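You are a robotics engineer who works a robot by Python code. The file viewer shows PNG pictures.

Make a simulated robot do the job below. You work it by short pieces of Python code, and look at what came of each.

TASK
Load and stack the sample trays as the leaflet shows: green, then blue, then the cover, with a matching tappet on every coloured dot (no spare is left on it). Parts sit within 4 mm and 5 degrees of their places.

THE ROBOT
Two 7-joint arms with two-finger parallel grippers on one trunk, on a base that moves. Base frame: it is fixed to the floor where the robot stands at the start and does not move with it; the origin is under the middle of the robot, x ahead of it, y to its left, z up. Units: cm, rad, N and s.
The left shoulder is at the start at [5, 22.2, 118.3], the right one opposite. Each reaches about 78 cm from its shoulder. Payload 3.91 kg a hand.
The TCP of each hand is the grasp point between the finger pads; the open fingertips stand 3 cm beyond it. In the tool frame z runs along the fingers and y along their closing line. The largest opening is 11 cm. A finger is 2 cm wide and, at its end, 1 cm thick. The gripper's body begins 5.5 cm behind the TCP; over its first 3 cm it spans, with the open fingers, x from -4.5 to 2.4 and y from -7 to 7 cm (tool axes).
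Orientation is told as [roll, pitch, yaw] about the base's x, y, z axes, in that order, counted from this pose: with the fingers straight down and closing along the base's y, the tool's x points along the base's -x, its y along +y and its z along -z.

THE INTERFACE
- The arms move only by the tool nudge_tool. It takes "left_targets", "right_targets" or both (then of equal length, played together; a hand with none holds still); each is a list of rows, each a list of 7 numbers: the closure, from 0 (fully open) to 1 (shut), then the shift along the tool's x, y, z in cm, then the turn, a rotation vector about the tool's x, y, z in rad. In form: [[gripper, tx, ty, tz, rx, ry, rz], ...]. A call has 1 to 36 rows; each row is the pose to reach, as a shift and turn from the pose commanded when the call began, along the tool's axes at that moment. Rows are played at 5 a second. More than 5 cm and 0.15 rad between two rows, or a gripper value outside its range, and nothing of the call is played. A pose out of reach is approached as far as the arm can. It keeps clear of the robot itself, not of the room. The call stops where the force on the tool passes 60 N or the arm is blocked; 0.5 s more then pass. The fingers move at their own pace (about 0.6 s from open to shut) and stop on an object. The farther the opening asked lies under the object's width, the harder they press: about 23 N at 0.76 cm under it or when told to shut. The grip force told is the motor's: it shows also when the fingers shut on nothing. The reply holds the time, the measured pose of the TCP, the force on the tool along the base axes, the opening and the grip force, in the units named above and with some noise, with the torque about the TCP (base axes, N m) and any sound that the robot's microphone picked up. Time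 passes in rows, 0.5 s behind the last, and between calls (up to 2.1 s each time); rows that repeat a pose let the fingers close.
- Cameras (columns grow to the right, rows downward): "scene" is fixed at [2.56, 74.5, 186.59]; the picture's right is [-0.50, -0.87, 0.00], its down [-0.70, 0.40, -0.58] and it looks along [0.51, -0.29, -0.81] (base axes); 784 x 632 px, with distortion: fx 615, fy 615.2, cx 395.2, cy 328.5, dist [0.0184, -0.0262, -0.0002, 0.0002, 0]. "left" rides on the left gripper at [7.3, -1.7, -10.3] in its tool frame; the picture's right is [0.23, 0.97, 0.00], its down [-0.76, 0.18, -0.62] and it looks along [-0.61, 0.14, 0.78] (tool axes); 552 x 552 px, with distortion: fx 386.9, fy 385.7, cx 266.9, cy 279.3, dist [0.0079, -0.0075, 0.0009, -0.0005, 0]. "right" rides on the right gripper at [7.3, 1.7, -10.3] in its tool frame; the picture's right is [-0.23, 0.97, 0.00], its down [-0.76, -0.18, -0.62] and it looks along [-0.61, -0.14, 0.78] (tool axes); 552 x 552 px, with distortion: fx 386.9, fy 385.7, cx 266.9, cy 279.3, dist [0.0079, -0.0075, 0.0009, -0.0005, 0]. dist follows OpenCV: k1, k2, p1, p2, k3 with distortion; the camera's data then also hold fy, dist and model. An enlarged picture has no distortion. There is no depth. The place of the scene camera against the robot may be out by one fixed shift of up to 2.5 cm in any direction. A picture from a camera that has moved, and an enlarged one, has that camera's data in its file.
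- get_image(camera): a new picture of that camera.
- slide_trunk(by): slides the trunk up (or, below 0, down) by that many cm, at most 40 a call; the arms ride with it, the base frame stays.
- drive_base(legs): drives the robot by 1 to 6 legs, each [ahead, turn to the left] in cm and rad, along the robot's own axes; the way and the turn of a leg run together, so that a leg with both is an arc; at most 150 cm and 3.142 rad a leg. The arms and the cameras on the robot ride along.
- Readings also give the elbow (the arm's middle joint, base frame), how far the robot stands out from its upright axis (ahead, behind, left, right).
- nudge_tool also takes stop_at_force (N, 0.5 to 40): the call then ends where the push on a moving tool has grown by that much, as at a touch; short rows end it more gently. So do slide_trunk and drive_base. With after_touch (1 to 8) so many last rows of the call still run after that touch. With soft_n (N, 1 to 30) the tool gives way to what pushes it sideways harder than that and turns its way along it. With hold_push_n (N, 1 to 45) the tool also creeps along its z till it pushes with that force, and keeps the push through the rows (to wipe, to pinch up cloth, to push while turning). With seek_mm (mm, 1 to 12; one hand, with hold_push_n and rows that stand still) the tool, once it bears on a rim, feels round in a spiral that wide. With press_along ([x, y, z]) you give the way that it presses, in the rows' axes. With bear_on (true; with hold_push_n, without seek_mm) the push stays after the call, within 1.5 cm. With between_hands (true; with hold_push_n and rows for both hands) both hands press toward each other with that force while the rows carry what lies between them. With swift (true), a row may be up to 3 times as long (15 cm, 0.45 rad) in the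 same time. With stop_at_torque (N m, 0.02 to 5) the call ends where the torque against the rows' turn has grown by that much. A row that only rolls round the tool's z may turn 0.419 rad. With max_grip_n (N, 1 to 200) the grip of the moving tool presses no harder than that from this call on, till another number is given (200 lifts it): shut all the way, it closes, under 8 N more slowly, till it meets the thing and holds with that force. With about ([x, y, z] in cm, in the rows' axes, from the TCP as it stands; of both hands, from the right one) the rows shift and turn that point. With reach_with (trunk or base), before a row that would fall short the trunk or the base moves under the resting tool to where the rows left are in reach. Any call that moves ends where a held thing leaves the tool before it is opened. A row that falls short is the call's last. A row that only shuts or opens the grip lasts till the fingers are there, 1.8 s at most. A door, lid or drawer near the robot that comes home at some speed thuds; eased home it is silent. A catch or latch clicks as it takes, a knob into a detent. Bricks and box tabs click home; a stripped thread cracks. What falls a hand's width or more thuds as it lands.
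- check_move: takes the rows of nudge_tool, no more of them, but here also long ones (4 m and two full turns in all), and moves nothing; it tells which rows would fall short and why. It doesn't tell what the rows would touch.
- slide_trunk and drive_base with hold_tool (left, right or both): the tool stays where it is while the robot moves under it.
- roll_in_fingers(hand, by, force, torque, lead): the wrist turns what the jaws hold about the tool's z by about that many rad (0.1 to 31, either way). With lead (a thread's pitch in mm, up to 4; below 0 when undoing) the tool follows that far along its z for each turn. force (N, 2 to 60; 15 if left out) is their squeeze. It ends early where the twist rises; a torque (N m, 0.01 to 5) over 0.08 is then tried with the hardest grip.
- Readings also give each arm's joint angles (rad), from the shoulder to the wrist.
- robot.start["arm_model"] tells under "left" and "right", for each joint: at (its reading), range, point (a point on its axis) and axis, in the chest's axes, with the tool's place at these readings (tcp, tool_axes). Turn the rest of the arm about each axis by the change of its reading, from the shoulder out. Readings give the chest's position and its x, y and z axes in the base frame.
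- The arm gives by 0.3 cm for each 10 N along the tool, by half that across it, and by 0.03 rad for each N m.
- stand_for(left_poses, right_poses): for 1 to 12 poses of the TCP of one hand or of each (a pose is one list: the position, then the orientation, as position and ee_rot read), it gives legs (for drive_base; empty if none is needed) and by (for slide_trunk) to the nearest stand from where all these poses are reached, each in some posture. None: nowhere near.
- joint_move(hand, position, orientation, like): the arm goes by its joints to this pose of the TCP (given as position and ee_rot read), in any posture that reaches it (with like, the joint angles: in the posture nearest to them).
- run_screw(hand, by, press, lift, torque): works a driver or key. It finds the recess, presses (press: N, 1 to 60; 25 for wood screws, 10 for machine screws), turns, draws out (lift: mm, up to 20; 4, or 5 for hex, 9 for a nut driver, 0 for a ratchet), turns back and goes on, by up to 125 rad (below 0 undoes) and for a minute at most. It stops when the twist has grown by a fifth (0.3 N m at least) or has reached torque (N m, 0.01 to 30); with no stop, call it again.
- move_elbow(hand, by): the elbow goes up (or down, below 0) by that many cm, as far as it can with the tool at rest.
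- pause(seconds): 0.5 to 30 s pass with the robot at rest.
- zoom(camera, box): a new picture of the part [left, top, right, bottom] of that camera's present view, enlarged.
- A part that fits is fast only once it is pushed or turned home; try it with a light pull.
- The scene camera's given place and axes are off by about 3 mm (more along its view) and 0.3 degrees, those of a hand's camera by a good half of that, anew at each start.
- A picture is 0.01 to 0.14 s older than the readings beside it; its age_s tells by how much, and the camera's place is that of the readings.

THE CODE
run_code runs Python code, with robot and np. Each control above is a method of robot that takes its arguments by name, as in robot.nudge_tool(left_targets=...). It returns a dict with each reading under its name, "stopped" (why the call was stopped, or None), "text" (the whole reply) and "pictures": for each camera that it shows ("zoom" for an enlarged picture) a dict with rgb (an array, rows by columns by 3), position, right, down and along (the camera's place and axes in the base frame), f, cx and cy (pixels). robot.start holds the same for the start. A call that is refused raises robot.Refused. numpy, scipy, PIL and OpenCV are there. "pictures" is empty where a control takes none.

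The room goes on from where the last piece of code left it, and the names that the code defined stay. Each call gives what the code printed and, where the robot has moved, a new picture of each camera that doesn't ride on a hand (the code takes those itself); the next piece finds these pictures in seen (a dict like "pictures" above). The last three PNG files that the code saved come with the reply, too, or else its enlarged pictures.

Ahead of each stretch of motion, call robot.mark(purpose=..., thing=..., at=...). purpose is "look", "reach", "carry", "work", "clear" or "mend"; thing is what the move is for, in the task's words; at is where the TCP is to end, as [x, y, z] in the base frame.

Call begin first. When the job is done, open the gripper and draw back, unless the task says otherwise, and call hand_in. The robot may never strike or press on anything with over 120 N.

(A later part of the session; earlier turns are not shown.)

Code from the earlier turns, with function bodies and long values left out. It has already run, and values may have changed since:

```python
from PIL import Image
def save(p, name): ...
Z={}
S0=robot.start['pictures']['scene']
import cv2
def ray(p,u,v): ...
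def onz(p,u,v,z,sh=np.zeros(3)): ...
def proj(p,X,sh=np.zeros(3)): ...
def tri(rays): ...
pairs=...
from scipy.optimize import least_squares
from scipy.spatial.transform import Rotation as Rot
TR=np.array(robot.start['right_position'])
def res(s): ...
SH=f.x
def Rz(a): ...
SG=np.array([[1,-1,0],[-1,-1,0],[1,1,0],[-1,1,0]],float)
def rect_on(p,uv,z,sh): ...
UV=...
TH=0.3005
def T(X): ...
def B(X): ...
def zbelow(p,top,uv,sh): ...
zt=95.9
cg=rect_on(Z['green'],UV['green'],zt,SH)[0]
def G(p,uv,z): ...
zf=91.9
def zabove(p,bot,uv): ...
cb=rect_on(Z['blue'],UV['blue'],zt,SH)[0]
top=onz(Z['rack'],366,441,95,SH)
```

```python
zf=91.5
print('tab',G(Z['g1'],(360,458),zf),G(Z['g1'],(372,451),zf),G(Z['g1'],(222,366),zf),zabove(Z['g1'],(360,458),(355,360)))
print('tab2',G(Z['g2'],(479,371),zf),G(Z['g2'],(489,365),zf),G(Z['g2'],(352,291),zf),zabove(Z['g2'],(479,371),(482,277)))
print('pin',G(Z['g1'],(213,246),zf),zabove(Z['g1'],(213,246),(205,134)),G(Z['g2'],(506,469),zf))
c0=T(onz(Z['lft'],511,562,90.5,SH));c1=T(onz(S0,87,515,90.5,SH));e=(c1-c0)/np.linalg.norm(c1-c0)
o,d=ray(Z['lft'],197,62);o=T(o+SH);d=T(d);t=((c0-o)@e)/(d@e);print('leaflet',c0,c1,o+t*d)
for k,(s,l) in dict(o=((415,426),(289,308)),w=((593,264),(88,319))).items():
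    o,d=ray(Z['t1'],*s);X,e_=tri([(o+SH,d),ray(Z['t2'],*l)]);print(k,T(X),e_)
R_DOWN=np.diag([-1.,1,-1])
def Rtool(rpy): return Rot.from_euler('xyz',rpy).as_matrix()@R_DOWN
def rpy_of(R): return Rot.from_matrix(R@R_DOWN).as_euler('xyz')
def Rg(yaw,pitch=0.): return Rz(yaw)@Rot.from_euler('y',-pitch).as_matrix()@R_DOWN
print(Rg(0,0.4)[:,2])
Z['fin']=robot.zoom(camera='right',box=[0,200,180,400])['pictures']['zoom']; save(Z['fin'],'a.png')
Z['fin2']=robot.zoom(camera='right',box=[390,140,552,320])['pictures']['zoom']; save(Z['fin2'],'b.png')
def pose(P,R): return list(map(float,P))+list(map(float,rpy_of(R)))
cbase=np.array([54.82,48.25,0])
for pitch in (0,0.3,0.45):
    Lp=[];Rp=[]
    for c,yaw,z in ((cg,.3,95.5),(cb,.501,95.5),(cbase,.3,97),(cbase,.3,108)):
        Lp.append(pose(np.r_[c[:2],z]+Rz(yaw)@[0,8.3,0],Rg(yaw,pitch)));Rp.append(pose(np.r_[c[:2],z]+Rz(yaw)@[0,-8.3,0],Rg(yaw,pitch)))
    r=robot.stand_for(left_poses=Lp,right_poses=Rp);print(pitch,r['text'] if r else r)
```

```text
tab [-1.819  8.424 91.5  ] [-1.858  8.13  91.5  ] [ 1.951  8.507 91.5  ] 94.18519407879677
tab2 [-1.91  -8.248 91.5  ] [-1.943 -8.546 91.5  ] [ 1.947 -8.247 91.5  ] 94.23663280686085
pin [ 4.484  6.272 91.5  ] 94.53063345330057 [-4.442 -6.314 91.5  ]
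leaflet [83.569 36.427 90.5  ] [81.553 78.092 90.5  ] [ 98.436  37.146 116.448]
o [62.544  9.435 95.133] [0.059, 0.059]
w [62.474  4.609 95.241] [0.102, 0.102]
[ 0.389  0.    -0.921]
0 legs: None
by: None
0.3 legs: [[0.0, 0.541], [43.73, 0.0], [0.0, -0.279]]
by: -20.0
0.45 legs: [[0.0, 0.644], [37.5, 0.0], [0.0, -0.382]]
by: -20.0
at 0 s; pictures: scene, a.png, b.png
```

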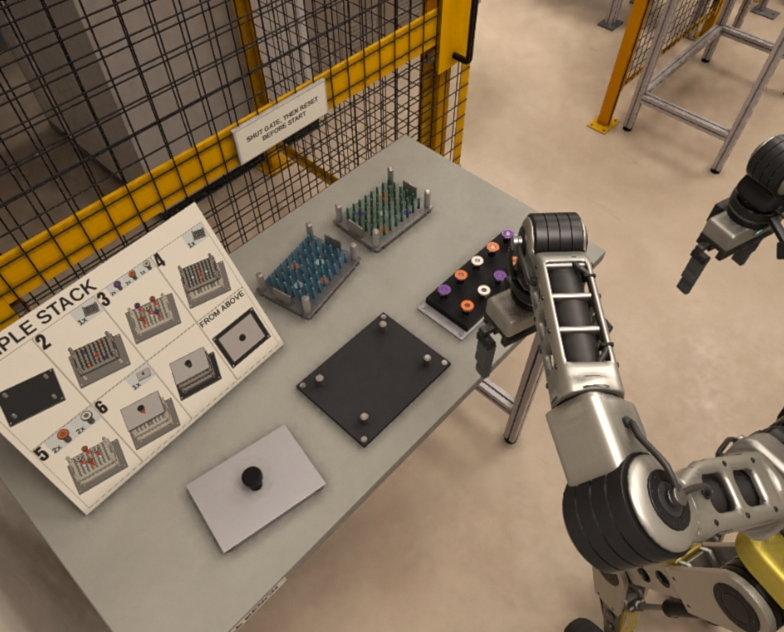

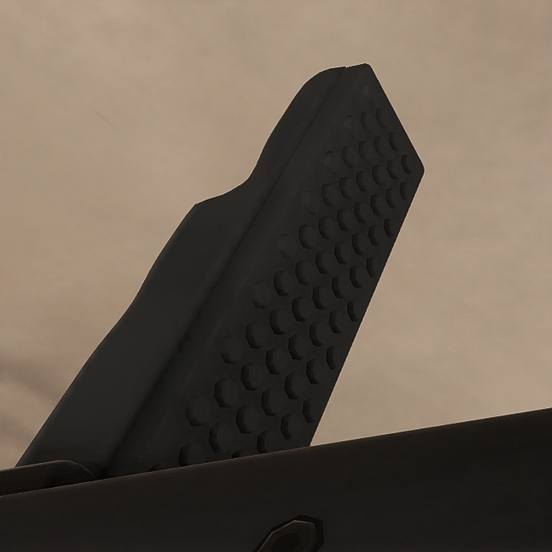

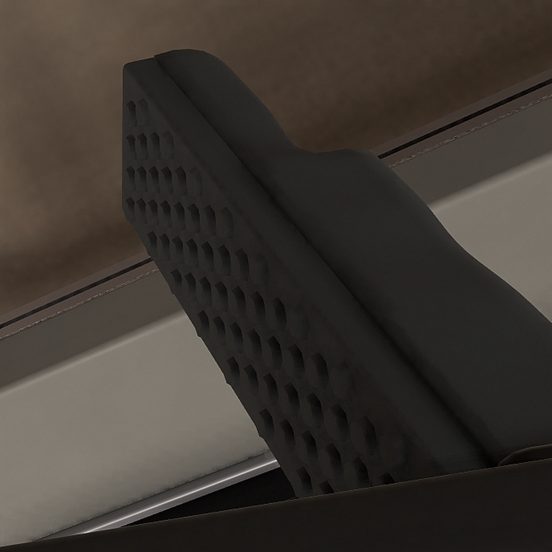

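```python
def toolpt(p,uv,P,R,axis,val,sh=np.zeros(3)):
    o,d=ray(p,*uv);o=(o+sh-P)@R;d=d@R
    return o+d*(val-o[axis])/d[axis]
RR=Rtool(robot.start['right_ee_rot'])
print('finger -y')
for uv in [(368,65),(345,67),(315,75),(285,112),(250,178),(197,204),(170,245),(125,315),(18,464)]: print(uv,toolpt(Z['fin'],uv,TR,RR,0,1.0))
print('tip far',toolpt(Z['fin'],(424,172),TR,RR,1,-5.5),toolpt(Z['fin'],(369,66),TR,RR,1,-5.5))
print('finger +y')
for uv in [(124,65),(155,57),(205,52),(250,92),(295,148),(370,153),(470,255),(550,320)]: print(uv,toolpt(Z['fin2'],uv,TR,RR,0,1.0))
print('tip far',toolpt(Z['fin2'],(123,212),TR,RR,1,5.5),toolpt(Z['fin2'],(124,65),TR,RR,1,5.5))
print('body')
for uv in [(380,376),(411,323),(453,249)]: print(uv,toolpt(Z['rf'],uv,TR,RR,0,2.4,SH))
for uv in [(255,272),(288,220),(330,150)]: print(uv,toolpt(Z['rf'],uv,TR,RR,0,-2.4,SH))
for uv in [(310,163),(358,72)]: print(uv,toolpt(Z['rf'],uv,TR,RR,0,-4.5,SH))
AM=robot.start['arm_model']
def fk(h,q,pts=False):
    m=AM[h];R=np.eye(3);t=np.zeros(3);P=[];A=[]
    for i in range(7):
        a=np.array(m['axis'][i]);a=a/np.linalg.norm(a);p=np.array(m['point'][i])
        P.append(R@p+t);A.append(R@a)
        Ri=Rot.from_rotvec(a*(q[i]-m['at'][i])).as_matrix()
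        t=R@(p-Ri@p)+t;R=R@Ri
    X=R@np.array(m['tcp'])+t;Rt=R@np.array(m['tool_axes']).T
    return (X,Rt,np.array(P),np.array(A)) if pts else (X,Rt)
def ik(h,X,Rt,q0):
    rg=np.array(AM[h]['range']);q0=np.clip(q0,rg[:,0]+.021,rg[:,1]-.021)
    def r(q):
        x,R=fk(h,q);return np.r_[x-X,20*Rot.from_matrix(R@Rt.T).as_rotvec(),0.02*(q-q0)]
    f=least_squares(r,q0,bounds=(rg[:,0]+.02,rg[:,1]-.02));return f.x,np.linalg.norm(f.fun[:6])
for st in [(35,12),(33,12)]:
  for pitch in (0.35,0.45,.55):
    print('stand',st,pitch)
    for h,s in (('left',1),('right',-1)):
        q=np.array(AM[h]['at'])
        for n,c,yaw,z in (('g',cg,.3,95.3),('b',cb,.501,95.3),('base',cbase,.3,97),('up',cbase,.3,108)):
            X=T(np.r_[c[:2],z]+Rz(yaw)@[-3*np.sin(pitch),8.33*s,0])-[st[0],st[1],118.3]
            q,e=ik(h,X,Rg(yaw-TH,pitch),q);print(' ',h,n,q.round(2),round(e,2),fk(h,q,True)[2][3].round(0))
```

```text
finger -y
(368, 65) [ 1.    -5.605  2.868]
(345, 67) [ 1.    -5.99   2.961]
(315, 75) [ 1.    -6.439  2.91 ]
(285, 112) [ 1.    -6.549  1.98 ]
(250, 178) [ 1.    -6.429  0.43 ]
(197, 204) [ 1.    -6.994  0.066]
(170, 245) [ 1.    -6.981 -0.719]
(125, 315) [ 1.    -6.946 -1.906]
(18, 464) [ 1.    -7.021 -3.896]
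tip far [-0.781 -5.5    2.656] [ 1.068 -5.5    2.688]
finger +y
(124, 65) [1.    5.402 2.917]
(155, 57) [1.    5.757 2.952]
(205, 52) [1.    6.258 2.808]
(250, 92) [1.    6.322 1.651]
(295, 148) [1.    6.259 0.341]
(370, 153) [ 1.     6.786 -0.018]
(470, 255) [ 1.     6.747 -1.872]
(550, 320) [ 1.     6.822 -2.852]
tip far [-1.139  5.5    3.263] [0.842 5.5   3.252]
body
(380, 376) [ 2.4    5.941 -5.854]
(411, 323) [ 2.4    6.088 -8.014]
(453, 249) [  2.4     6.351 -10.922]
(255, 272) [-2.4    5.294 -5.173]
(288, 220) [-2.4    5.11  -7.121]
(330, 150) [-2.4    4.997 -9.702]
(310, 163) [-4.5    1.23  -5.606]
(358, 72) [-4.5    1.41  -9.153]
stand (35, 12) 0.35
  left g [-1.13  2.55  0.96  1.88  1.41 -0.62  1.33] 16.7 [29. 38. 10.]
  left b [-1.13  2.55  0.8   1.72  1.5  -0.84  1.31] 2.63 [29. 38. 10.]
  left base [-1.13  1.76  0.95  2.49  1.21 -1.25  1.16] 2.03 [12. 51.  2.]
  left up [-1.08  1.75  1.45  2.49  1.64 -1.57  1.1 ] 1.12 [11. 51.  3.]
  right g [ 1.68  0.66 -1.91  1.49 -1.74  1.08 -2.24] 0.0 [ 30. -39.   2.]
  right b [ 1.61  0.07 -1.84  1.11 -1.69  1.13 -2.23] 0.0 [ 35. -23.   1.]
  right base [ 1.73 -0.13 -1.79  1.9  -1.82  1.46 -1.07] 0.0 [ 34. -17.   4.]
  right up [ 1.89 -0.08 -1.53  1.88 -1.59  1.62 -1.18] 0.0 [ 33. -18.   9.]
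stand (35, 12) 0.45
  left g [-1.13  2.55  0.96  1.91  1.27 -0.61  1.43] 16.3 [29. 38. 10.]
  left b [-1.13  2.55  0.79  1.78  1.33 -0.83  1.47] 2.22 [29. 38. 10.]
  left base [-1.13  1.73  0.92  2.49  1.14 -1.21  1.15] 3.48 [11. 51.  2.]
  left up [-1.13  1.72  1.51  2.49  1.6  -1.55  1.07] 2.65 [11. 51.  3.]
  right g [ 1.69  0.71 -1.93  1.59 -1.88  1.01 -2.12] 0.0 [ 29. -40.   2.]
  right b [ 1.62  0.12 -1.85  1.24 -1.83  1.07 -2.1 ] 0.0 [ 35. -24.   1.]
  right base [ 1.71 -0.16 -1.79  1.94 -1.92  1.53 -1.  ] 0.0 [ 34. -16.   4.]
  right up [ 1.88 -0.11 -1.53  1.93 -1.68  1.68 -1.12] 0.0 [ 33. -17.   9.]
stand (35, 12) 0.55
  left g [-1.13  2.55  0.95  1.94  1.14 -0.61  1.53] 16.01 [29. 38. 10.]
  left b [-1.13  2.55  0.78  1.84  1.15 -0.84  1.63] 2.01 [29. 38. 10.]
  left base [-1.13  1.69  0.89  2.49  1.05 -1.14  1.13] 4.87 [10. 52.  1.]
  left up [-1.13  1.7   1.52  2.49  1.57 -1.52  1.04] 4.17 [10. 52.  2.]
  right g [ 1.68  0.75 -1.94  1.68 -2.04  0.97 -2.  ] 0.0 [ 28. -41.   2.]
  right b [ 1.61  0.16 -1.86  1.35 -1.99  1.03 -1.96] 0.0 [ 35. -25.   1.]
  right base [ 1.67 -0.19 -1.8   1.98 -2.03  1.63 -0.94] 0.0 [ 34. -15.   2.]
  right up [ 1.84 -0.14 -1.51  1.97 -1.8   1.77 -1.06] 0.0 [ 33. -16.   8.]
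stand (33, 12) 0.35
  left g [-1.13  2.55  0.96  1.85  1.42 -0.6   1.3 ] 17.53 [29. 38. 10.]
  left b [-1.13  2.55  0.8   1.67  1.53 -0.8   1.26] 3.65 [29. 38. 10.]
  left base [-1.08  1.8   0.88  2.49  1.15 -1.23  1.21] 0.55 [13. 51.  3.]
  left up [-0.8   1.79  1.12  2.48  1.59 -1.48  1.1 ] 0.0 [11. 51.  5.]
  right g [ 1.66  0.61 -1.9   1.37 -1.7   1.07 -2.31] 0.0 [ 30. -38.   2.]
  right b [ 1.6   0.02 -1.83  0.97 -1.66  1.12 -2.33] 0.0 [ 35. -21.   0.]
  right base [ 1.73 -0.11 -1.79  1.86 -1.82  1.44 -1.14] 0.0 [ 34. -17.   4.]
  right up [ 1.9  -0.06 -1.56  1.83 -1.59  1.59 -1.25] 0.0 [ 33. -18.   9.]
stand (33, 12) 0.45
  left g [-1.13  2.55  0.95  1.88  1.29 -0.59  1.39] 17.1 [29. 38. 10.]
  left b [-1.13  2.55  0.79  1.72  1.36 -0.79  1.41] 3.17 [29. 38. 10.]
  left base [-1.13  1.77  0.91  2.49  1.08 -1.2   1.21] 2.0 [12. 51.  2.]
  left up [-1.11  1.74  1.45  2.49  1.53 -1.52  1.09] 1.32 [11. 51.  3.]
  right g [ 1.68  0.66 -1.93  1.48 -1.84  1.   -2.19] 0.0 [ 30. -39.   2.]
  right b [ 1.61  0.08 -1.86  1.12 -1.79  1.05 -2.19] 0.0 [ 35. -23.   1.]
  right base [ 1.72 -0.13 -1.8   1.9  -1.92  1.49 -1.06] 0.0 [ 34. -16.   4.]
  right up [ 1.89 -0.08 -1.55  1.88 -1.69  1.64 -1.18] 0.0 [ 33. -18.   9.]
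stand (33, 12) 0.55
  left g [-1.13  2.55  0.94  1.9   1.15 -0.59  1.49] 16.77 [29. 38. 10.]
  left b [-1.13  2.55  0.77  1.78  1.18 -0.79  1.57] 2.88 [29. 38.  9.]
  left base [-1.13  1.74  0.88  2.49  0.98 -1.14  1.21] 3.38 [11. 51.  2.]
  left up [-1.13  1.72  1.47  2.49  1.49 -1.49  1.07] 2.85 [11. 51.  3.]
  right g [ 1.67  0.7  -1.94  1.58 -2.    0.94 -2.06] 0.0 [ 29. -40.   2.]
  right b [ 1.61  0.13 -1.87  1.24 -1.94  1.   -2.04] 0.0 [ 35. -24.   0.]
  right base [ 1.69 -0.16 -1.81  1.94 -2.03  1.58 -0.99] 0.0 [ 34. -16.   3.]
  right up [ 1.85 -0.11 -1.54  1.93 -1.8   1.72 -1.12] 0.0 [ 33. -17.   8.]
at 0 s; pictures: none, as the robot has not moved
```

```python
rng=np.random.default_rng(0)
st=(33.5,11);pitch=0.38
def margin(h,q):
    rg=np.array(AM[h]['range']);return np.minimum(q-rg[:,0],rg[:,1]-q).min()
def ik2(h,X,Rt,q0,ez=None):
    rg=np.array(AM[h]['range']);q0=np.clip(q0,rg[:,0]+.021,rg[:,1]-.021)
    def r(q):
        x,R,P,A=fk(h,q,True);return np.r_[x-X,20*Rot.from_matrix(R@Rt.T).as_rotvec(),0.01*(q-q0),0 if ez is None else 0.01*(P[3][2]-ez)]
    f=least_squares(r,q0,bounds=(rg[:,0]+.02,rg[:,1]-.02));return f.x,np.linalg.norm(f.fun[:6])
Xg=T(np.r_[cg[:2],101]+Rz(.3)@[-3*np.sin(pitch)-2,8.33,0])-[st[0],st[1],118.3]
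sols=[]
rg=np.array(AM['left']['range'])
for i in range(40):
    q,e=ik2('left',Xg,Rg(0,pitch),rng.uniform(rg[:,0],rg[:,1]),ez=-3)
    if e<.05 and not any(np.abs(q-s).max()<.3 for s in sols): sols.append(q);print(q.round(2),fk('left',q,True)[2][3].round(0),round(margin('left',q),2))
```

```text
[ 1.46  0.05 -1.39  1.17  1.07 -1.52  1.09] [35. 22. -3.] 0.45
[ 1.46  0.05 -1.38  1.17 -2.09  1.52 -2.06] [35. 22. -3.] 0.45
at 0 s; pictures: none, as the robot has not moved
```

```python
qg=sols[0] if sols[0][4]>0 else sols[1]
q0=np.array(AM['left']['at'])
for s in np.linspace(0,1,11):
    x,R,P,A=fk('left',q0+(qg-q0)*s,True);print(round(s,1),(x+[st[0],st[1],118.3]).round(0),R[:,2].round(2),P[3].round(0))
for h,s,qq in (('left',1,qg),('right',-1,np.array(AM['right']['at']))):
  for ez in (-5,3):
    q=qq.copy()
    for n,c,yaw,z in (('g',cg,.3,95.3),('b',cb,.501,95.3),('base',cbase,.3,97),('up',cbase,.3,108)):
        X=T(np.r_[c[:2],z]+Rz(yaw)@[-3*np.sin(pitch),8.33*s,0])-[st[0],st[1],118.3]
        q,e=ik2(h,X,Rg(yaw-TH,pitch),q,ez);print(' ',h,n,q.round(2),round(e,2),fk(h,q,True)[2][3].round(0),round(margin(h,q),2))
    pts=[(62.5,-10.5,98),(68,9.4,98),(70.2,33.4,102),(63,26.3,98),(63,33.4,104)]+([(65.6,57.5,98)] if h=='left' else [])
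    for X in pts:
        q,e=ik2(h,np.array(X)-[st[0],st[1],118.3],Rg(0,0),q,ez);print(' ',h,X,q.round(2),round(e,2),fk(h,q,True)[2][3].round(0),round(margin(h,q),2))
```

```text
0.0 [ 68.  47. 117.] [ 0. -0. -1.] [ 9. 48. 15.]
0.1 [ 69.  52. 115.] [ 0.08 -0.12 -0.99] [ 7. 50. 10.]
0.2 [ 70.  55. 110.] [ 0.14 -0.23 -0.96] [ 6. 52.  4.]
0.3 [ 72.  55. 105.] [ 0.15 -0.33 -0.93] [ 8. 52. -2.]
0.4 [ 76.  52. 100.] [ 0.14 -0.41 -0.9 ] [11. 51. -7.]
0.5 [79. 47. 96.] [ 0.1  -0.45 -0.89] [ 16.  48. -11.]
0.6 [83. 39. 94.] [ 0.06 -0.45 -0.89] [ 21.  44. -13.]
0.7 [86. 31. 94.] [ 0.04 -0.39 -0.92] [ 26.  39. -12.]
0.8 [88. 22. 95.] [ 0.07 -0.29 -0.96] [ 30.  34. -10.]
0.9 [89. 15. 97.] [ 0.18 -0.15 -0.97] [33. 28. -7.]
1.0 [ 90.   8. 101.] [ 0.37 -0.   -0.93] [35. 22. -3.]
  left g [ 1.39  0.   -1.46  1.02  1.04 -1.37  1.04] 0.0 [34. 20. -5.] 0.4
  left b [ 1.36  0.66 -1.44  1.56  1.06 -1.4   1.12] 0.0 [29. 39. -5.] 0.61
  left base [ 0.72  1.41 -0.85  2.49  1.11 -1.41  1.05] 1.2 [10. 51. -4.] 0.02
  left up [ 0.87  1.28 -0.44  2.49  1.48 -1.82  1.04] 0.44 [13. 50. -5.] 0.02
  left (62.5, -10.5, 98) [ 1.52 -0.38 -1.57  1.35  1.51 -1.53  1.73] 1.49 [32.  9. -1.] 0.02
  left (68, 9.4, 98) [ 1.39  0.23 -1.44  1.87  1.43 -1.71  1.62] 0.0 [34. 27. -5.] 0.3
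  left (70.2, 33.4, 102) [ 1.24  0.99 -1.08  2.13  1.53 -1.84  1.09] 0.0 [22. 46. -5.] 0.16
  left (63, 26.3, 98) [ 1.31  0.86 -1.35  2.38  1.47 -1.71  1.49] 0.0 [25. 44. -5.] 0.13
  left (63, 33.4, 104) [ 1.16  1.08 -0.91  2.4   1.66 -1.91  1.27] 0.0 [20. 48. -5.] 0.1
  left (65.6, 57.5, 98) [ 2.57  1.76 -2.49  1.94  1.44 -1.7   0.25] 0.0 [ 4. 52. -5.] 0.08
  left g [ 1.7  -0.05 -2.03  1.02  1.58 -1.07  1.13] 0.0 [35. 19.  3.] 0.35
  left b [ 1.72  0.62 -1.97  1.56  1.33 -1.12  1.24] 0.0 [30. 38.  3.] 0.6
  left base [ 2.33  1.36 -2.55  2.49  1.15 -1.16  1.17] 1.2 [11. 51.  4.] 0.02
  left up [ 2.38  1.42 -2.05  2.49  1.58 -1.49  1.06] 0.44 [10. 51.  4.] 0.02
  left (62.5, -10.5, 98) [ 1.52 -0.38 -1.57  1.35  1.51 -1.53  1.73] 1.49 [32.  9. -1.] 0.02
  left (68, 9.4, 98) [ 1.68  0.23 -1.72  1.87  1.64 -1.42  1.63] 0.0 [34. 27.  3.] 0.59
  left (70.2, 33.4, 102) [ 1.77  1.04 -1.7   2.13  1.68 -1.55  1.08] 0.0 [21. 47.  3.] 0.38
  left (63, 26.3, 98) [ 1.74  0.86 -1.8   2.38  1.57 -1.42  1.5 ] 0.0 [26. 44.  3.] 0.13
  left (63, 33.4, 104) [ 1.8   1.17 -1.62  2.4   1.76 -1.62  1.23] 0.0 [18. 49.  3.] 0.11
  left (65.6, 57.5, 98) [ 0.8   1.71 -0.92  1.94  1.62 -1.43  0.26] 0.0 [ 4. 52.  3.] 0.57
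  right g [ 1.36  0.64 -1.42  1.43 -2.01  1.3  -2.32] 0.0 [ 30. -38.  -5.] 0.68
  right b [ 1.39  0.04 -1.45  1.02 -2.05  1.3  -2.33] 0.0 [ 34. -21.  -5.] 0.44
  right base [ 1.4  -0.11 -1.58  1.85 -2.09  1.76 -1.23] 0.0 [ 34. -17.  -5.] 0.24
  right up [ 1.52 -0.16 -1.29  1.82 -1.93  1.99 -1.3 ] 0.0 [ 34. -16.  -1.] 0.02
  right (62.5, -10.5, 98) [ 1.17  1.12 -1.2   2.43 -1.67  1.71 -1.87] 0.0 [ 19. -48.  -5.] 0.08
  right (68, 9.4, 98) [ 1.39  0.34 -1.43  1.96 -1.7   1.71 -1.54] 0.0 [ 33. -30.  -5.] 0.3
  right (70.2, 33.4, 102) [ 1.65 -0.38 -1.57  1.1  -1.49  1.5  -1.66] 2.32 [32. -9.  2.] 0.02
  right (63, 26.3, 98) [ 1.39 -0.24 -1.47  1.54 -1.75  1.71 -1.38] 0.0 [ 33. -13.  -5.] 0.16
  right (63, 33.4, 104) [ 1.76 -0.38 -1.57  1.32 -1.39  1.48 -1.44] 2.09 [31. -9.  5.] 0.02
  right g [ 1.72  0.6  -1.98  1.43 -1.71  1.01 -2.23] 0.0 [ 30. -38.   3.] 0.58
  right b [ 1.7  -0.02 -2.04  1.02 -1.51  0.99 -2.26] 0.0 [ 35. -20.   3.] 0.39
  right base [ 1.69 -0.14 -1.77  1.85 -1.87  1.49 -1.12] 0.0 [ 34. -16.   3.] 0.26
  right up [ 1.66 -0.13 -1.39  1.82 -1.8   1.85 -1.25] 0.0 [ 34. -17.   3.] 0.16
  right (62.5, -10.5, 98) [ 1.82  1.13 -1.9   2.43 -1.58  1.42 -1.85] 0.0 [ 19. -48.   3.] 0.08
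  right (68, 9.4, 98) [ 1.69  0.33 -1.73  1.96 -1.51  1.42 -1.53] 0.0 [ 34. -30.   3.] 0.56
  right (70.2, 33.4, 102) [ 1.65 -0.38 -1.57  1.1  -1.49  1.5  -1.66] 2.32 [32. -9.  2.] 0.02
  right (63, 26.3, 98) [ 1.69 -0.25 -1.7   1.54 -1.45  1.41 -1.37] 0.0 [ 33. -13.   3.] 0.15
  right (63, 33.4, 104) [ 1.76 -0.38 -1.57  1.32 -1.39  1.48 -1.44] 2.09 [31. -9.  5.] 0.02
at 0 s; pictures: none, as the robot has not moved
```

```python
def tochest(X,st,zc=118.3): return (np.array(X)-[st[0],st[1],zc])@Rz(st[2])
def scan(st,pitch,zc=118.3,verbose=False):
    out=[]
    for h,s,qq in (('left',1,qg),('right',-1,np.array(AM['right']['at']))):
        q=qq.copy()
        L=[(n,T(np.r_[c[:2],z]+Rz(yaw)@[-3*np.sin(pitch),8.33*s,0]),Rg(yaw-TH-st[2],pitch)) for n,c,yaw,z in (('g',cg,.3,95.3),('b',cb,.501,95.3),('base',cbase,.3,97),('up',cbase,.3,105))]
        if h=='left': L+=[('t',X,Rg(-st[2],0)) for X in [(62.5,-10.5,98),(63,33.4,104),(65.6,57.5,98),(66.6,29.9,108)]]
        for n,X,R in L:
            q,e=ik2(h,tochest(X,st,zc),R,q,2);out.append(margin(h,q)-e)
    return np.round(out,2)
for st in [(31.5,8.5,0),(30.5,8.5,0),(31,7,0),(32,7,.08),(31,9,-.08),(31,10,-.08),(32,5,.15)]:
    print(st,scan(st,.38))
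```

```text
(31.5, 8.5, 0) [0.4  0.65 0.02 0.06 0.03 0.19 0.53 0.21 0.64 0.23 0.2  0.22]
(30.5, 8.5, 0) [0.36 0.64 0.09 0.1  0.03 0.23 0.49 0.21 0.63 0.17 0.21 0.23]
(31, 7, 0) [0.44 0.64 0.02 0.02 0.09 0.22 0.53 0.21 0.64 0.12 0.16 0.18]
(32, 7, 0.08) [ 0.32  0.65  0.12  0.12 -0.3   0.25  0.19  0.22  0.65  0.36  0.23  0.23]
(31, 9, -0.08) [ 0.52  0.64 -0.09  0.    0.11  0.15  0.55  0.22  0.62  0.02  0.14  0.16]
(31, 10, -0.08) [ 0.48  0.65 -0.33 -0.22  0.07  0.14  0.55  0.22  0.62  0.06  0.18  0.19]
(32, 5, 0.15) [ 0.25  0.64  0.2   0.2  -0.4   0.32  0.54  0.22  0.65  0.41  0.24  0.22]
at 0 s; pictures: none, as the robot has not moved
```

```python
def legs_end(legs,x=0,y=0,h=0):
    for s,a in legs:
        c=s*np.sinc(a/2/np.pi); x+=c*np.cos(h+a/2);y+=c*np.sin(h+a/2);h+=a
    return np.array([x,y,h])
goal=np.r_[B([30.6,7.6,0])[:2],TH]
f=least_squares(lambda p: legs_end([[5,p[0]],[p[1],0],[10,TH-p[0]]])[:2]-goal[:2],[.6,15])
legs=[[5.,float(f.x[0])],[float(f.x[1]),0.],[10.,float(TH-f.x[0])]];print(legs,goal)
tabL=np.r_[cg[:2],95.3]+Rz(.3)@[-1.1,8.33,0]
robot.mark(purpose='reach',thing='green tray',at=[float(v) for v in tabL])
r=robot.drive_base(legs=legs);last=r;print(r['text'])
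L1=robot.get_image(camera='left')['pictures']['left']
R1=robot.get_image(camera='right')['pictures']['right']
Image.fromarray(np.hstack([L1['rgb'],R1['rgb']])).save('lr.png')
```

```text
[[5.0, 0.6483763996106047], [16.90139491607456, 0.0], [10.0, -0.3478763996106047]] [26.979 16.317  0.3  ]
time: 4.6
left_position: [48.97, 61.05, 117.26]
left_ee_rot: [0.001, 0.0, 0.311]
left_force: [-0.2, 0.2, -0.3]
left_ft_torque: [-0.01, 0.05, 0.03]
left_opening: 10.98
left_finger_force: 0.1
left_joint angles: [-0.126, 2.093, 0.41, 1.894, 2.145, -1.63, 0.483]
left_elbow: [20.29, 64.45, 133.63]
right_position: [59.64, 24.51, 112.67]
right_ee_rot: [0.0, 0.0, 0.306]
right_force: [0.4, 0.1, -0.6]
right_ft_torque: [0.0, 0.03, 0.03]
right_opening: 11.0
right_finger_force: 0.0
right_joint angles: [1.986, 0.361, -1.555, 1.88, -1.15, 1.606, -1.611]
right_elbow: [65.27, -3.76, 129.74]
trunk travel left (down, up): [-42.5, 5.7]
robot x, y, heading: [26.65, 15.84, 0.308]
stands out: [39.6, 29.3, 54.9, 36.0]
chest position: [26.53, 16.23, 118.2]
chest axes: [[0.9528, 0.3037, -0.0003], [-0.3037, 0.9528, 0.0001], [0.0003, 0.0, 1.0]]
at 5 s; pictures: scene, lr.png
```

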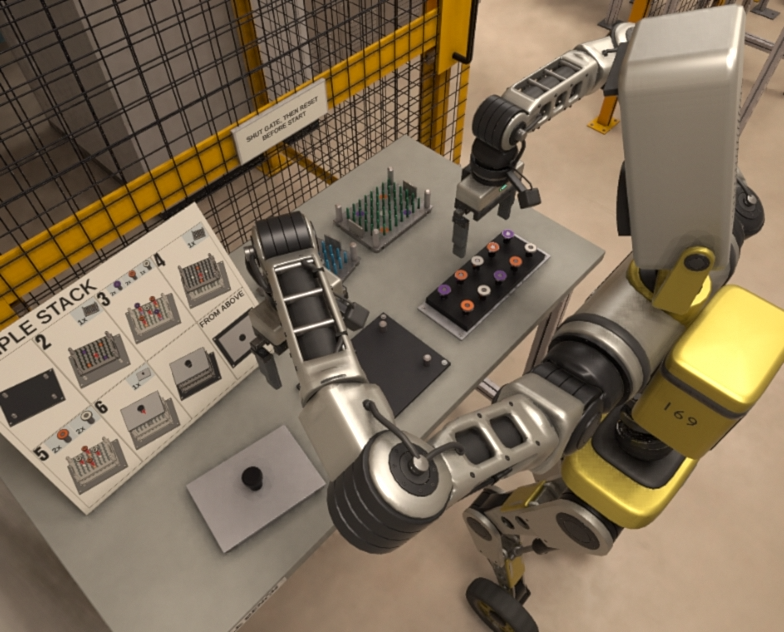

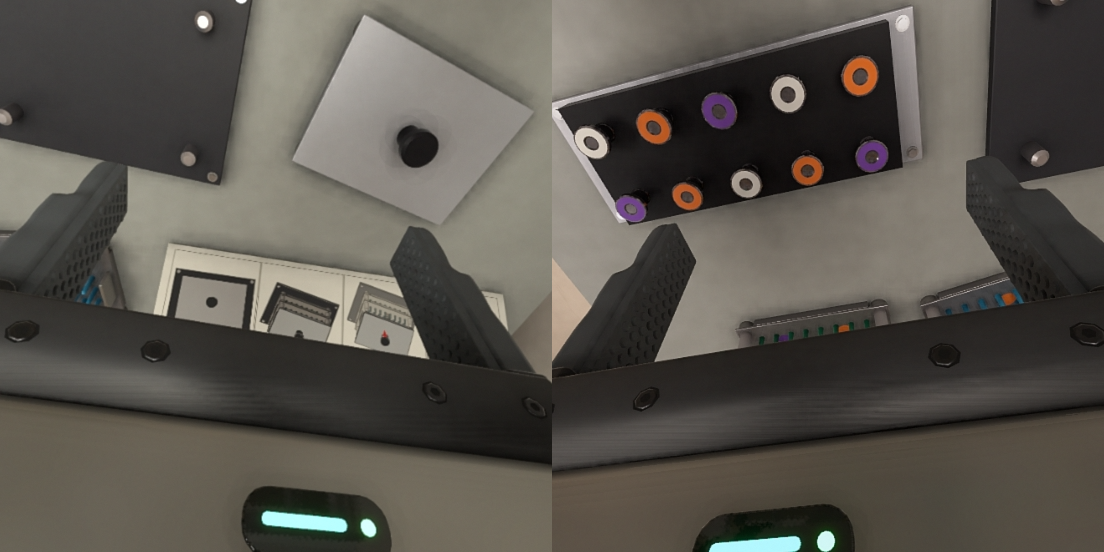

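```python
rs=[robot.get_image(camera='left') for i in range(5)]
print(rs[0].keys())
for r in rs: print(r.get('time'),r['pictures']['left']['position'],r['pictures']['left']['along'],r.get('left_position'))
Z['L1a']=robot.zoom(camera='left',box=[0,0,260,260])['pictures']['zoom']; save(Z['L1a'],'a.png')
Z['L1b']=robot.zoom(camera='left',box=[280,0,540,260])['pictures']['zoom']; save(Z['L1b'],'b.png')
Z['R1a']=robot.zoom(camera='right',box=[280,0,552,272])['pictures']['zoom']; save(Z['R1a'],'c.png')
Z['rack2']=robot.zoom(camera='scene',box=[410,220,560,342])['pictures']['zoom']
for k in ('L1a','L1b','R1a'): print({a:b for a,b in Z[k].items() if a!='rgb'})
```

```text
dict_keys(['stopped', 'text', 'taken', 'pictures'])
None [ 42.49  57.   127.49] [ 0.535  0.32  -0.782] None
None [ 42.49  57.   127.49] [ 0.535  0.32  -0.782] None
None [ 42.49  57.   127.49] [ 0.535  0.32  -0.782] None
None [ 42.49  57.   127.49] [ 0.535  0.32  -0.782] None
None [ 42.49  57.   127.49] [ 0.535  0.32  -0.782] None
{'position': array([ 42.49,  57.  , 127.49]), 'right': array([-0.513,  0.858, -0.   ]), 'down': array([0.671, 0.401, 0.623]), 'along': array([ 0.535,  0.32 , -0.782]), 'f': 817.6, 'cx': 564.9, 'cy': 592.9, 'age_s': 0.08}
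{'position': array([ 42.49,  57.  , 127.49]), 'right': array([-0.513,  0.858, -0.   ]), 'down': array([0.671, 0.401, 0.623]), 'along': array([ 0.535,  0.32 , -0.782]), 'f': 816.3, 'cx': -26.7, 'cy': 592.8, 'age_s': 0.08}
{'position': array([ 52.25,  23.84, 122.79]), 'right': array([-0.079,  0.997, -0.001]), 'down': array([0.779, 0.062, 0.624]), 'along': array([ 0.622,  0.048, -0.782]), 'f': 779.9, 'cx': -25.5, 'cy': 566.7, 'age_s': 0.086}
at 5 s; pictures: a.png, b.png, c.png
```

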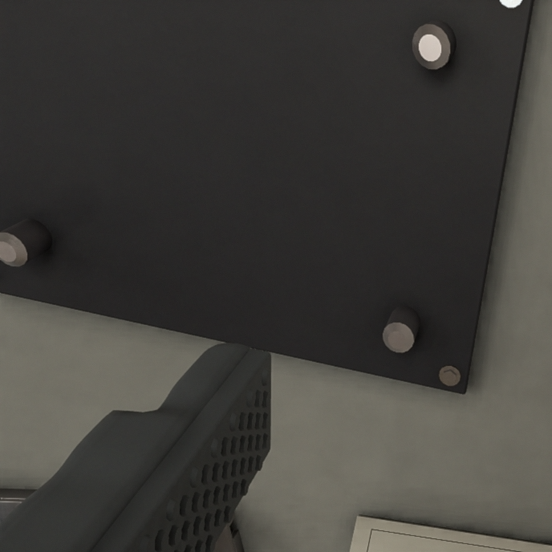

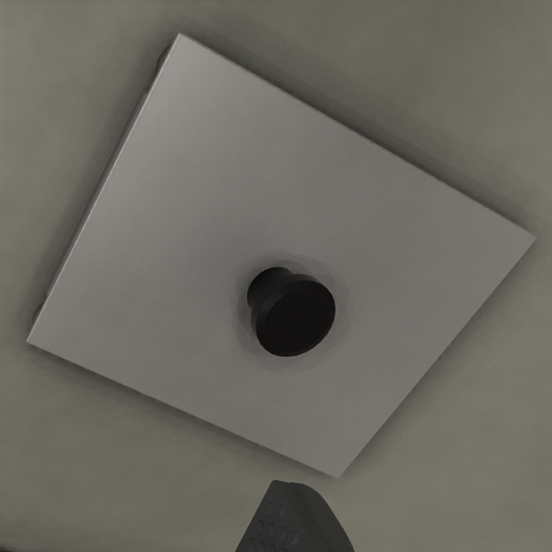

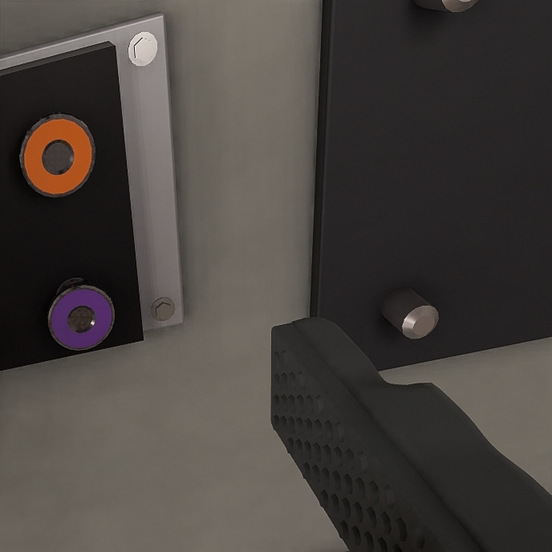

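```python
def ringfit(p,uv,rad,col=None):
    im=p['rgb'].astype(np.float32);u,v=uv
    H,W=im.shape[:2];yy,xx=np.mgrid[:H,:W];d=np.hypot(xx-u,yy-v)
    ref=np.median(im[(d>rad*.5)&(d<rad*.68)],0)
    m=((np.linalg.norm(im-ref,axis=2)<0.33*np.linalg.norm(ref))&(d<rad*1.35)).astype(np.uint8)
    cs,_=cv2.findContours(m,cv2.RETR_EXTERNAL,cv2.CHAIN_APPROX_NONE);c=max(cs,key=cv2.contourArea)
    e=cv2.fitEllipse(cv2.convexHull(c) if False else c);return e[0],e[1]
OBS=[]  # (camera, picture, point name, uv, sigma px)
def ob(cam,p,name,uv,s=1.5): OBS.append((cam,p,name,np.array(uv,float),s))
for k,(s,l) in pairs.items(): ob('scene',Z['base'],k,s);ob('left',Z['Lbase'],k,l)
for k,uv in dict(D=(430,47),C=(399,337),A=(6,250),c=(449,376)).items(): ob('left',Z['L1a'],k,uv)
ob('scene',Z['base'],'D',(347,472));ob('right',Z['R1a'],'A',(422,322))
for k,s,l in (('cv0',(520,43),(26,343)),('cv1',(701,300),(179,33)),('cv2',(90,311),(339,478)),('cv3',(255,604),(537,237))): ob('scene',Z['cover'],k,s);ob('left',Z['L1b'],k,l)
names=['O1','W1','P1','O2','W2','P2','O3','W3','O4','P3']
guess={n:B([62.55 if i<5 else 68.0,9.45-4.95*(i%5),95.15]) for i,n in enumerate(names)}
Rp=[(860,76),(788,93),(719,110),(654,126),(591,142),(872,156),(807,170),(746,184),(687,196),(631,208)]
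vis=Z['rack2']['rgb'].copy()
for n,uv in zip(names,Rp):
    c,ax=ringfit(R1,(uv[0]-552,uv[1]),16.5);ob('right',R1,n,c,.5)
    c2,ax2=ringfit(Z['rack2'],proj(Z['rack2'],guess[n],SH)[0],27);ob('scene',Z['rack2'],n,c2,1.)
    cv2.circle(vis,(int(round(c2[0])),int(round(c2[1]))),2,(0,255,0),-1);print(n,np.round(c,1),np.round(ax,1),np.round(c2,1),np.round(ax2,1))
ob('left',Z['t2'],'O1',(289,307));ob('left',Z['t2'],'W1',(89,318))
ob('right',Z['R1a'],'rs1',(143,48));ob('right',Z['R1a'],'rs2',(163,308));ob('scene',Z['rack'],'rs1',(336,581));ob('scene',Z['rack'],'rs2',(152,449));ob('left',Z['t2'],'rs1',(445,146));ob('left',Z['t2'],'rs2',(514,418))
Image.fromarray(vis).save('a.png')
CAM={'scene':np.r_[SH,0,0,0],'left':np.zeros(6),'right':np.zeros(6)}
def fix(cam,p,c=None):
    c=CAM[cam] if c is None else c
    M=np.stack([p['right'],p['down'],p['along']],1);U,_,Vt=np.linalg.svd(M);M=U@Vt
    q=dict(p);q['position']=np.array(p['position'])+(c[:3] if cam=='scene' else M@c[:3])
    M=M@Rot.from_rotvec(c[3:]).as_matrix();q['right'],q['down'],q['along']=M.T;return q
PTS={}
def ba(extra=None,verbose=True):
    ns=sorted({o[2] for o in OBS if sum(1 for k in OBS if k[2]==o[2])>1});ob_=[o for o in OBS if o[2] in ns]
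    X0=[tri([ray(fix(o[0],o[1]),*o[3]) for o in ob_ if o[2]==n])[0] for n in ns]
    pics=[]
    for o in ob_:
        if not any(o[1] is p[1] for p in pics): pics.append((o[0],o[1]))
    grp=[[o for o in ob_ if o[1] is p[1]] for p in pics]
    def un(x): return dict(scene=x[:6],left=x[6:12],right=x[12:18]),dict(zip(ns,x[18:].reshape(-1,3)))
    def res(x,det=False):
        C,P=un(x);r=[];D=[]
        for (cam,p),g in zip(pics,grp):
            e=proj(fix(cam,p,C[cam]),np.array([P[o[2]] for o in g]))-np.array([o[3] for o in g])
            r+=list((e/np.array([o[4] for o in g])[:,None]).ravel());D.append((cam,{o[2]:k.round(1).tolist() for o,k in zip(g,e)}))
        if det: return D
        r+=list(C['scene'][:3]/2)+list(C['scene'][3:]/.004)
        for h in ('left','right'): r+=list(C[h][:3]/.15)+list(C[h][3:]/.0025)
        if extra: r+=list(extra(C,P))
        return np.array(r)
    f=least_squares(res,np.r_[CAM['scene'],CAM['left'],CAM['right'],np.ravel(X0)],x_scale='jac',loss='soft_l1',f_scale=2)
    C,P=un(f.x);CAM.update(C);PTS.update(P)
    if verbose:
        for d in res(f.x,True): print(d)
    print({k:v.round(4).tolist() for k,v in C.items()},'cost',f.cost)
def level(C,P):
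    r=[]
    for g in (['A','B','C','D'],names,['cv0','cv1','cv2','cv3'],['b','c','d']):
        z=np.array([P[n][2] for n in g]);r+=list((z-z.mean())/.02)
    return r
ba(level)
for n,X in PTS.items(): print(n,T(X))
```

```text
O1 [307.9  75.9] [32.6 36.9] [299.3 443.5] [49.  62.8]
W1 [235.3  93.9] [31.5 34.6] [386.5 363.9] [47.  61.7]
P1 [166.7 110.4] [31.7 36.9] [469.9 289.1] [51.5 64.7]
O2 [100.9 127. ] [27.3 35.7] [551.6 213.3] [44.  60.3]
W2 [ 35.5 144.8] [33.5 36.1] [632.2 136.3] [56.1 61.5]
P2 [319.6 155.6] [29.5 32.1] [179.4 361.4] [51.  64.9]
O3 [255.1 170.3] [27.2 28.3] [267.1 284.2] [45.4 60.2]
W3 [193.5 183.7] [24.9 28.4] [351.6 210.4] [46.1 62.5]
O4 [134.5 196.5] [23.1 29.4] [433.4 138.9] [40.5 56.9]
P3 [ 78.2 208.5] [22.2 32.3] [512.3  70. ] [39.4 56.1]
('scene', {'B': [0.4, -0.1], 'A': [-0.1, 0.8], 'C': [0.3, 0.9], 'b': [-0.4, -0.5], 'd': [0.2, -0.4], 'c': [-0.0, -0.4], 'D': [0.4, 0.7]})
('left', {'B': [0.3, 0.3], 'A': [0.1, 1.7], 'C': [1.0, -0.8], 'b': [0.1, -0.8], 'd': [0.5, -0.0], 'c': [-0.1, -1.1]})
('left', {'D': [-0.3, 0.5], 'C': [-1.6, 1.3], 'A': [0.0, -0.6], 'c': [0.2, 0.4]})
('right', {'A': [-0.3, 0.1], 'rs1': [-0.5, -0.4], 'rs2': [0.0, 0.3]})
('scene', {'cv0': [-0.9, -1.1], 'cv1': [0.3, 0.2], 'cv2': [-0.4, -0.1], 'cv3': [0.5, 0.2]})
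('left', {'cv0': [0.4, -1.6], 'cv1': [0.1, 0.3], 'cv2': [-0.3, -0.7], 'cv3': [0.2, 0.7]})
('right', {'O1': [-0.1, 0.0], 'W1': [0.1, 0.0], 'P1': [0.2, -0.1], 'O2': [-0.1, 0.0], 'W2': [0.0, 0.0], 'P2': [0.1, 0.1], 'O3': [-0.0, -0.1], 'W3': [0.0, -0.1], 'O4': [-0.0, -0.1], 'P3': [-0.1, 0.1]})
('scene', {'O1': [-0.3, -0.0], 'W1': [-0.4, 0.2], 'P1': [0.3, -0.5], 'O2': [-0.1, 0.2], 'W2': [0.1, -0.1], 'P2': [0.3, -0.1], 'O3': [-0.1, -0.1], 'W3': [0.0, -0.2], 'O4': [-0.1, -0.1], 'P3': [-0.1, 0.2]})
('left', {'O1': [0.0, -0.5], 'W1': [-0.8, -0.2], 'rs1': [0.0, 0.6], 'rs2': [0.1, -0.0]})
('scene', {'rs1': [-0.2, 0.6], 'rs2': [0.3, 0.1]})
{'scene': [0.628, -1.2756, -2.3221, 0.0002, -0.0023, -0.0026], 'left': [-0.175, -0.0818, -0.1723, 0.0016, -0.0018, -0.0013], 'right': [0.1198, 0.0152, 0.0872, -0.0005, 0.0006, 0.0003]} cost 9.60490664276159
A [72.126 21.863 93.018]
B [61.32  21.765 93.018]
C [72.068 37.696 93.019]
D [61.269 37.626 93.02 ]
O1 [62.953  8.842 94.262]
O2 [62.981 -6.112 94.26 ]
O3 [68.539  3.877 94.259]
O4 [68.564 -6.1   94.259]
P1 [62.942 -1.078 94.257]
P2 [68.497  8.873 94.258]
P3 [ 68.564 -11.07   94.26 ]
W1 [62.967  3.865 94.26 ]
W2 [ 63.101 -11.407  94.259]
W3 [68.552 -1.109 94.259]
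b [59.147 19.432 90.802]
c [74.284 40.037 90.802]
cv0 [70.689 47.332 90.923]
cv1 [58.062 49.609 90.924]
cv2 [73.794 64.927 90.925]
cv3 [61.191 67.204 90.924]
d [59.134 39.963 90.8  ]
rs1 [61.049 12.423 90.566]
rs2 [70.369 12.45  90.583]
at 5 s; pictures: a.png
```

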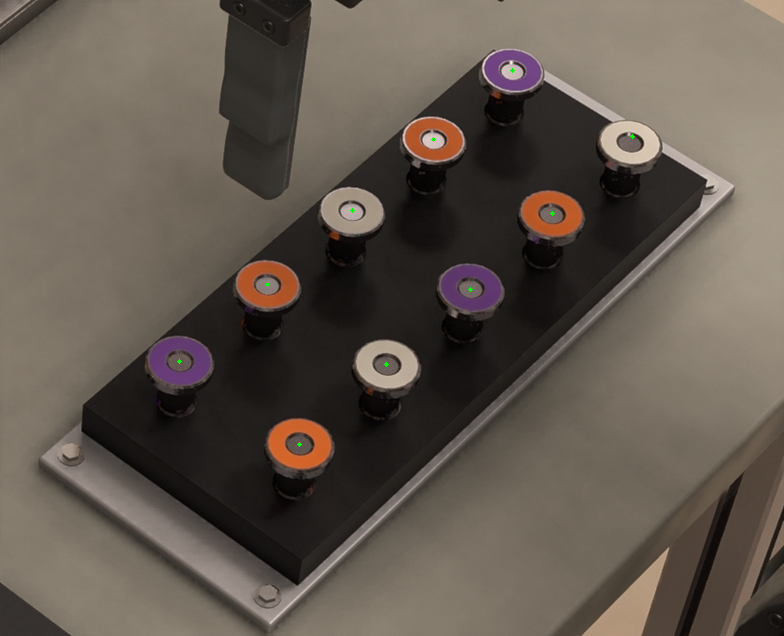

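```python
OBS[:]=[o for o in OBS if o[2]!='W2']
ob('scene',Z['rack2'],'W2',(630,143));ob('right',R1,'W2',(39.5,142),1.)
ba(level,False)
for n in ['A','B','C','D','O1','W2','P3','cv0']: print(n,T(PTS[n]))
Z0=np.zeros(3)
HU,HV=5.405,7.925
def fit_rect(views,x0,local=None):
    local=SG*[HU,HV,0] if local is None else local
    def r(x):
        X=x[:3]+local@Rz(x[3]).T;o=[]
        for cam,p,uv in views:
            idx=[i for i,k in enumerate(uv) if k is not None]
            o+=list((proj(fix(cam,p),X[idx])-np.array([uv[i] for i in idx])).ravel())
        return np.array(o)
    f=least_squares(r,x0);return f.x,f.fun.round(1)
GR,e=fit_rect([('scene',Z['green'],UV['green'])],np.r_[cg,.3]);print(GR,T(GR[:3]),e)
BL,e=fit_rect([('scene',Z['blue'],UV['blue'])],np.r_[cb,.5]);print(BL,T(BL[:3]),e)
CH=np.array(last['chest position']);CHH=0.3086
def b2c(X,R): return (np.array(X)-CH)@Rz(CHH),Rz(-CHH)@R
ql=np.array(last['left_joint angles'])
for Xt in [(76,24,113),(80,18,112),(84,12,111)]:
  for ez in (4,10):
    q,e=ik2('left',*b2c(B(Xt),Rg(TH,.38)),qg,ez);print(Xt,ez,q.round(2),e.round(2))
    path=np.array([T(CH+Rz(CHH)@fk('left',ql+(q-ql)*s)[0]) for s in np.linspace(0,1,9)]);print('   ',path.round(0).tolist())
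```

```text
{'scene': [0.6085, -1.2904, -2.3382, 0.0003, -0.0025, -0.0026], 'left': [-0.1768, -0.0857, -0.1684, 0.0016, -0.0018, -0.0013], 'right': [0.1213, 0.0186, 0.0842, -0.0005, 0.0004, 0.0002]} cost 9.726646941357071
A [72.126 21.862 93.012]
B [61.319 21.764 93.012]
C [72.067 37.695 93.013]
D [61.268 37.624 93.014]
O1 [62.956  8.839 94.249]
W2 [ 62.971 -11.044  94.246]
P3 [ 68.57  -11.081  94.247]
cv0 [70.689 47.331 90.918]
[89.356 27.187 95.415  0.304] [93.399 -0.481 95.415] [ 0.1  0.2  0.  -0.7  0.4  0.1 -0.5  0.4]
[81.556 48.344 95.552  0.505] [92.211 22.037 95.552] [ 0.4 -0.7 -0.4 -0.8  1.2  0.9 -1.2  0.5]
(76, 24, 113) 4 [ 1.72  0.76 -1.33  1.93  1.45 -1.7   1.14] 0.0
    [[65.0, 44.0, 117.0], [64.0, 48.0, 115.0], [64.0, 49.0, 113.0], [65.0, 48.0, 110.0], [68.0, 45.0, 108.0], [71.0, 40.0, 108.0], [73.0, 34.0, 109.0], [75.0, 29.0, 110.0], [76.0, 24.0, 113.0]]
(76, 24, 113) 10 [ 2.03  0.77 -1.71  1.93  1.6  -1.47  1.15] 0.0
    [[65.0, 44.0, 117.0], [64.0, 48.0, 115.0], [64.0, 49.0, 112.0], [66.0, 47.0, 110.0], [69.0, 42.0, 108.0], [72.0, 37.0, 108.0], [74.0, 31.0, 109.0], [75.0, 26.0, 111.0], [76.0, 24.0, 113.0]]
(80, 18, 112) 4 [ 1.71  0.52 -1.37  1.71  1.37 -1.68  1.15] 0.0
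    [[65.0, 44.0, 117.0], [64.0, 48.0, 115.0], [65.0, 50.0, 112.0], [67.0, 48.0, 108.0], [71.0, 44.0, 106.0], [74.0, 38.0, 105.0], [77.0, 31.0, 107.0], [79.0, 24.0, 109.0], [80.0, 18.0, 112.0]]
(80, 18, 112) 10 [ 1.96  0.53 -1.7   1.71  1.57 -1.45  1.17] 0.0
    [[65.0, 44.0, 117.0], [64.0, 48.0, 115.0], [65.0, 49.0, 111.0], [68.0, 46.0, 108.0], [72.0, 41.0, 106.0], [75.0, 34.0, 106.0], [77.0, 27.0, 108.0], [79.0, 21.0, 110.0], [80.0, 18.0, 112.0]]
(84, 12, 111) 4 [ 1.7   0.29 -1.4   1.43  1.32 -1.63  1.1 ] 0.0
    [[65.0, 44.0, 117.0], [65.0, 49.0, 115.0], [66.0, 51.0, 111.0], [69.0, 49.0, 106.0], [74.0, 43.0, 103.0], [78.0, 36.0, 103.0], [81.0, 27.0, 104.0], [83.0, 19.0, 107.0], [84.0, 12.0, 111.0]]
(84, 12, 111) 10 [ 1.93  0.29 -1.74  1.43  1.58 -1.4   1.13] 0.0
    [[65.0, 44.0, 117.0], [65.0, 49.0, 115.0], [67.0, 50.0, 110.0], [70.0, 46.0, 106.0], [75.0, 40.0, 104.0], [79.0, 31.0, 104.0], [81.0, 23.0, 106.0], [82.0, 16.0, 108.0], [84.0, 12.0, 111.0]]
at 5 s; pictures: none, as the robot has not moved
```

```python
from scipy.spatial.transform import Slerp
PITCH=.38
CMD={'right':[np.array([59.64,24.51,112.68]),Rg(.3080),0.]}
def gw(w): return float(np.clip(1-w/11.,0,1))
def rows_for(h,seq):
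    P0,R0,_=CMD[h]
    return [[float(g)]+[float(v) for v in (P-P0)@R0]+[float(v) for v in Rot.from_matrix(R0.T@R).as_rotvec()] for P,R,g in seq]
def ease(n,a=.3,b=.35):
    t=(np.arange(n)+.5)/n;v=np.minimum(1,np.minimum((t+.03)/a if a else 1+0*t,(1.03-t)/b if b else 1+0*t));v=np.sin(v*np.pi/2)
    return np.cumsum(v)/v.sum()
def bez(C,s):
    C=[np.array(c,float) for c in C];t=np.linspace(0,1,400)[:,None];Q=[c+0*t for c in C]
    while len(Q)>1: Q=[a*(1-t)+b*t for a,b in zip(Q[:-1],Q[1:])]
    Q=Q[0];L=np.r_[0,np.cumsum(np.linalg.norm(np.diff(Q,axis=0),axis=1))]+np.linspace(0,1e-6,400)
    return np.stack([np.interp(s*L[-1],L,Q[:,k]) for k in range(3)],1),L[-1]
def sstep(s,a,b): x=np.clip((s-a)/(b-a),0,1);return x*x*(3-2*x)
def seg(start,via,P,R,g,n,rot=(0,1),gr=(0,1),ea=(.3,.35)):
    P0,R0,g0=start;s=ease(n,*ea);Q,L=bez([P0]+list(via)+[P],s)
    rv=Rot.from_matrix(R0.T@R).as_rotvec()
    k=np.clip((s-rot[0])/(rot[1]-rot[0]),0,1);kg=np.clip((s-gr[0])/(gr[1]-gr[0]),0,1)
    return [(Q[i],R0@Rot.from_rotvec(rv*k[i]).as_matrix(),g0+(g-g0)*kg[i]) for i in range(n)]
def chk(left=None,right=None):
    a={h+'_targets':rows_for(h,s) for h,s in (('left',left),('right',right)) if s}
    for k,v in a.items():
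        v=np.vstack([np.zeros(7),v]);print(k,len(v)-1,'max step',np.linalg.norm(np.diff(v[:,1:4],axis=0),axis=1).max().round(2),np.linalg.norm(np.diff(v[:,4:],axis=0),axis=1).max().round(3))
    print(robot.check_move(**a)['text'])
def meas(h): return np.array(last[h+'_position']),Rtool(last[h+'_ee_rot'])
def report(hs):
    for h in hs:
        P,R=meas(h);print(h,'T',T(P),'err',T(P-CMD[h][0]),'rot err',T(Rot.from_matrix(R@CMD[h][1].T).as_rotvec()),'F',T(last[h+'_force']).round(1),'tq',T(last[h+'_ft_torque']).round(2),'open',last[h+'_opening'],last[h+'_finger_force'],'q',np.round(last[h+'_joint angles'],2))
    print('t',last['time'],'chest',last['chest position'],'stopped',last['stopped'],[l for l in last['text'].split('\n') if not l.startswith(('left_','right_','time','trunk','robot x','stands','chest'))])
def go(left=None,right=None,**kw):
    global last
    S={h:s for h,s in (('left',left),('right',right)) if s}
    last=robot.nudge_tool(**{h+'_targets':rows_for(h,s) for h,s in S.items()},**kw)
    for h,s in S.items(): CMD[h]=[np.array(s[-1][0]),s[-1][1],s[-1][2]]
    report(S)
    if last['stopped']:
        for h in S: CMD[h][0]=meas(h)[0]
    return last
def mark(p,t,at): robot.mark(purpose=p,thing=t,at=[round(float(v),1) for v in at])
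def tabpose(tr,s,dz=0.):
    # tr: centre of post tops and yaw
    return tr[:3]+Rz(tr[3])@[-0.81,8.33*s,-0.41+dz],Rg(tr[3],PITCH)
GR[2]=95.45;GR[:2]=rect_on(fix('scene',Z['green']),UV['green'],95.45,Z0)[0][:2]
Pg=B([76,24,113]);Rr=Rg(TH,PITCH)
q,e=ik2('left',*b2c(Pg,Rr),qg,7)
mark('reach','green tray',tabpose(GR,1)[0])
last=robot.joint_move(hand='left',position=[float(v) for v in Pg],orientation=[float(v) for v in rpy_of(Rr)],like=[float(v) for v in q])
CMD['left']=[Pg,Rr,0.]
report(['left','right'])
PL,RL=tabpose(GR,1,4.0);PR,RR=tabpose(GR,-1,4.0)
sl=seg(CMD['left'],[B([84,14,112]),PL+[0,0,5]],PL,RL,gw(.95),16,gr=(0,.7))
sr=seg(CMD['right'],[B([72,-6,113]),PR+[0,0,7]],PR,RR,gw(.95),16,gr=(0,.7),rot=(0,.8))
chk(sl,sr)
L2=robot.get_image(camera='left')['pictures']['left'];save(L2,'a.png')
```

```text
left T [ 76.105  23.967 112.88 ] err [ 0.105 -0.033 -0.12 ] rot err [ 0.     0.002 -0.   ] F [-0.1 -0.5  0.4] tq [ 0.02 -0.03  0.02] open 10.98 0.0 q [ 1.82  0.77 -1.45  1.93  1.49 -1.63  1.15]
right T [ 64.222   5.758 112.69 ] err [0.   0.   0.01] rot err [ 0.     0.    -0.002] F [ 0.3  0.9 -0.9] tq [-0.02 -0.04  0.02] open 11.0 0.0 q [ 1.98  0.36 -1.56  1.88 -1.16  1.6  -1.61]
t 8.9 chest [26.33, 16.17, 118.55] stopped None []
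left_targets 16 max step 2.18 0.0
right_targets 16 max step 2.84 0.036
every row is in reach
at 9 s; pictures: scene, a.png
```

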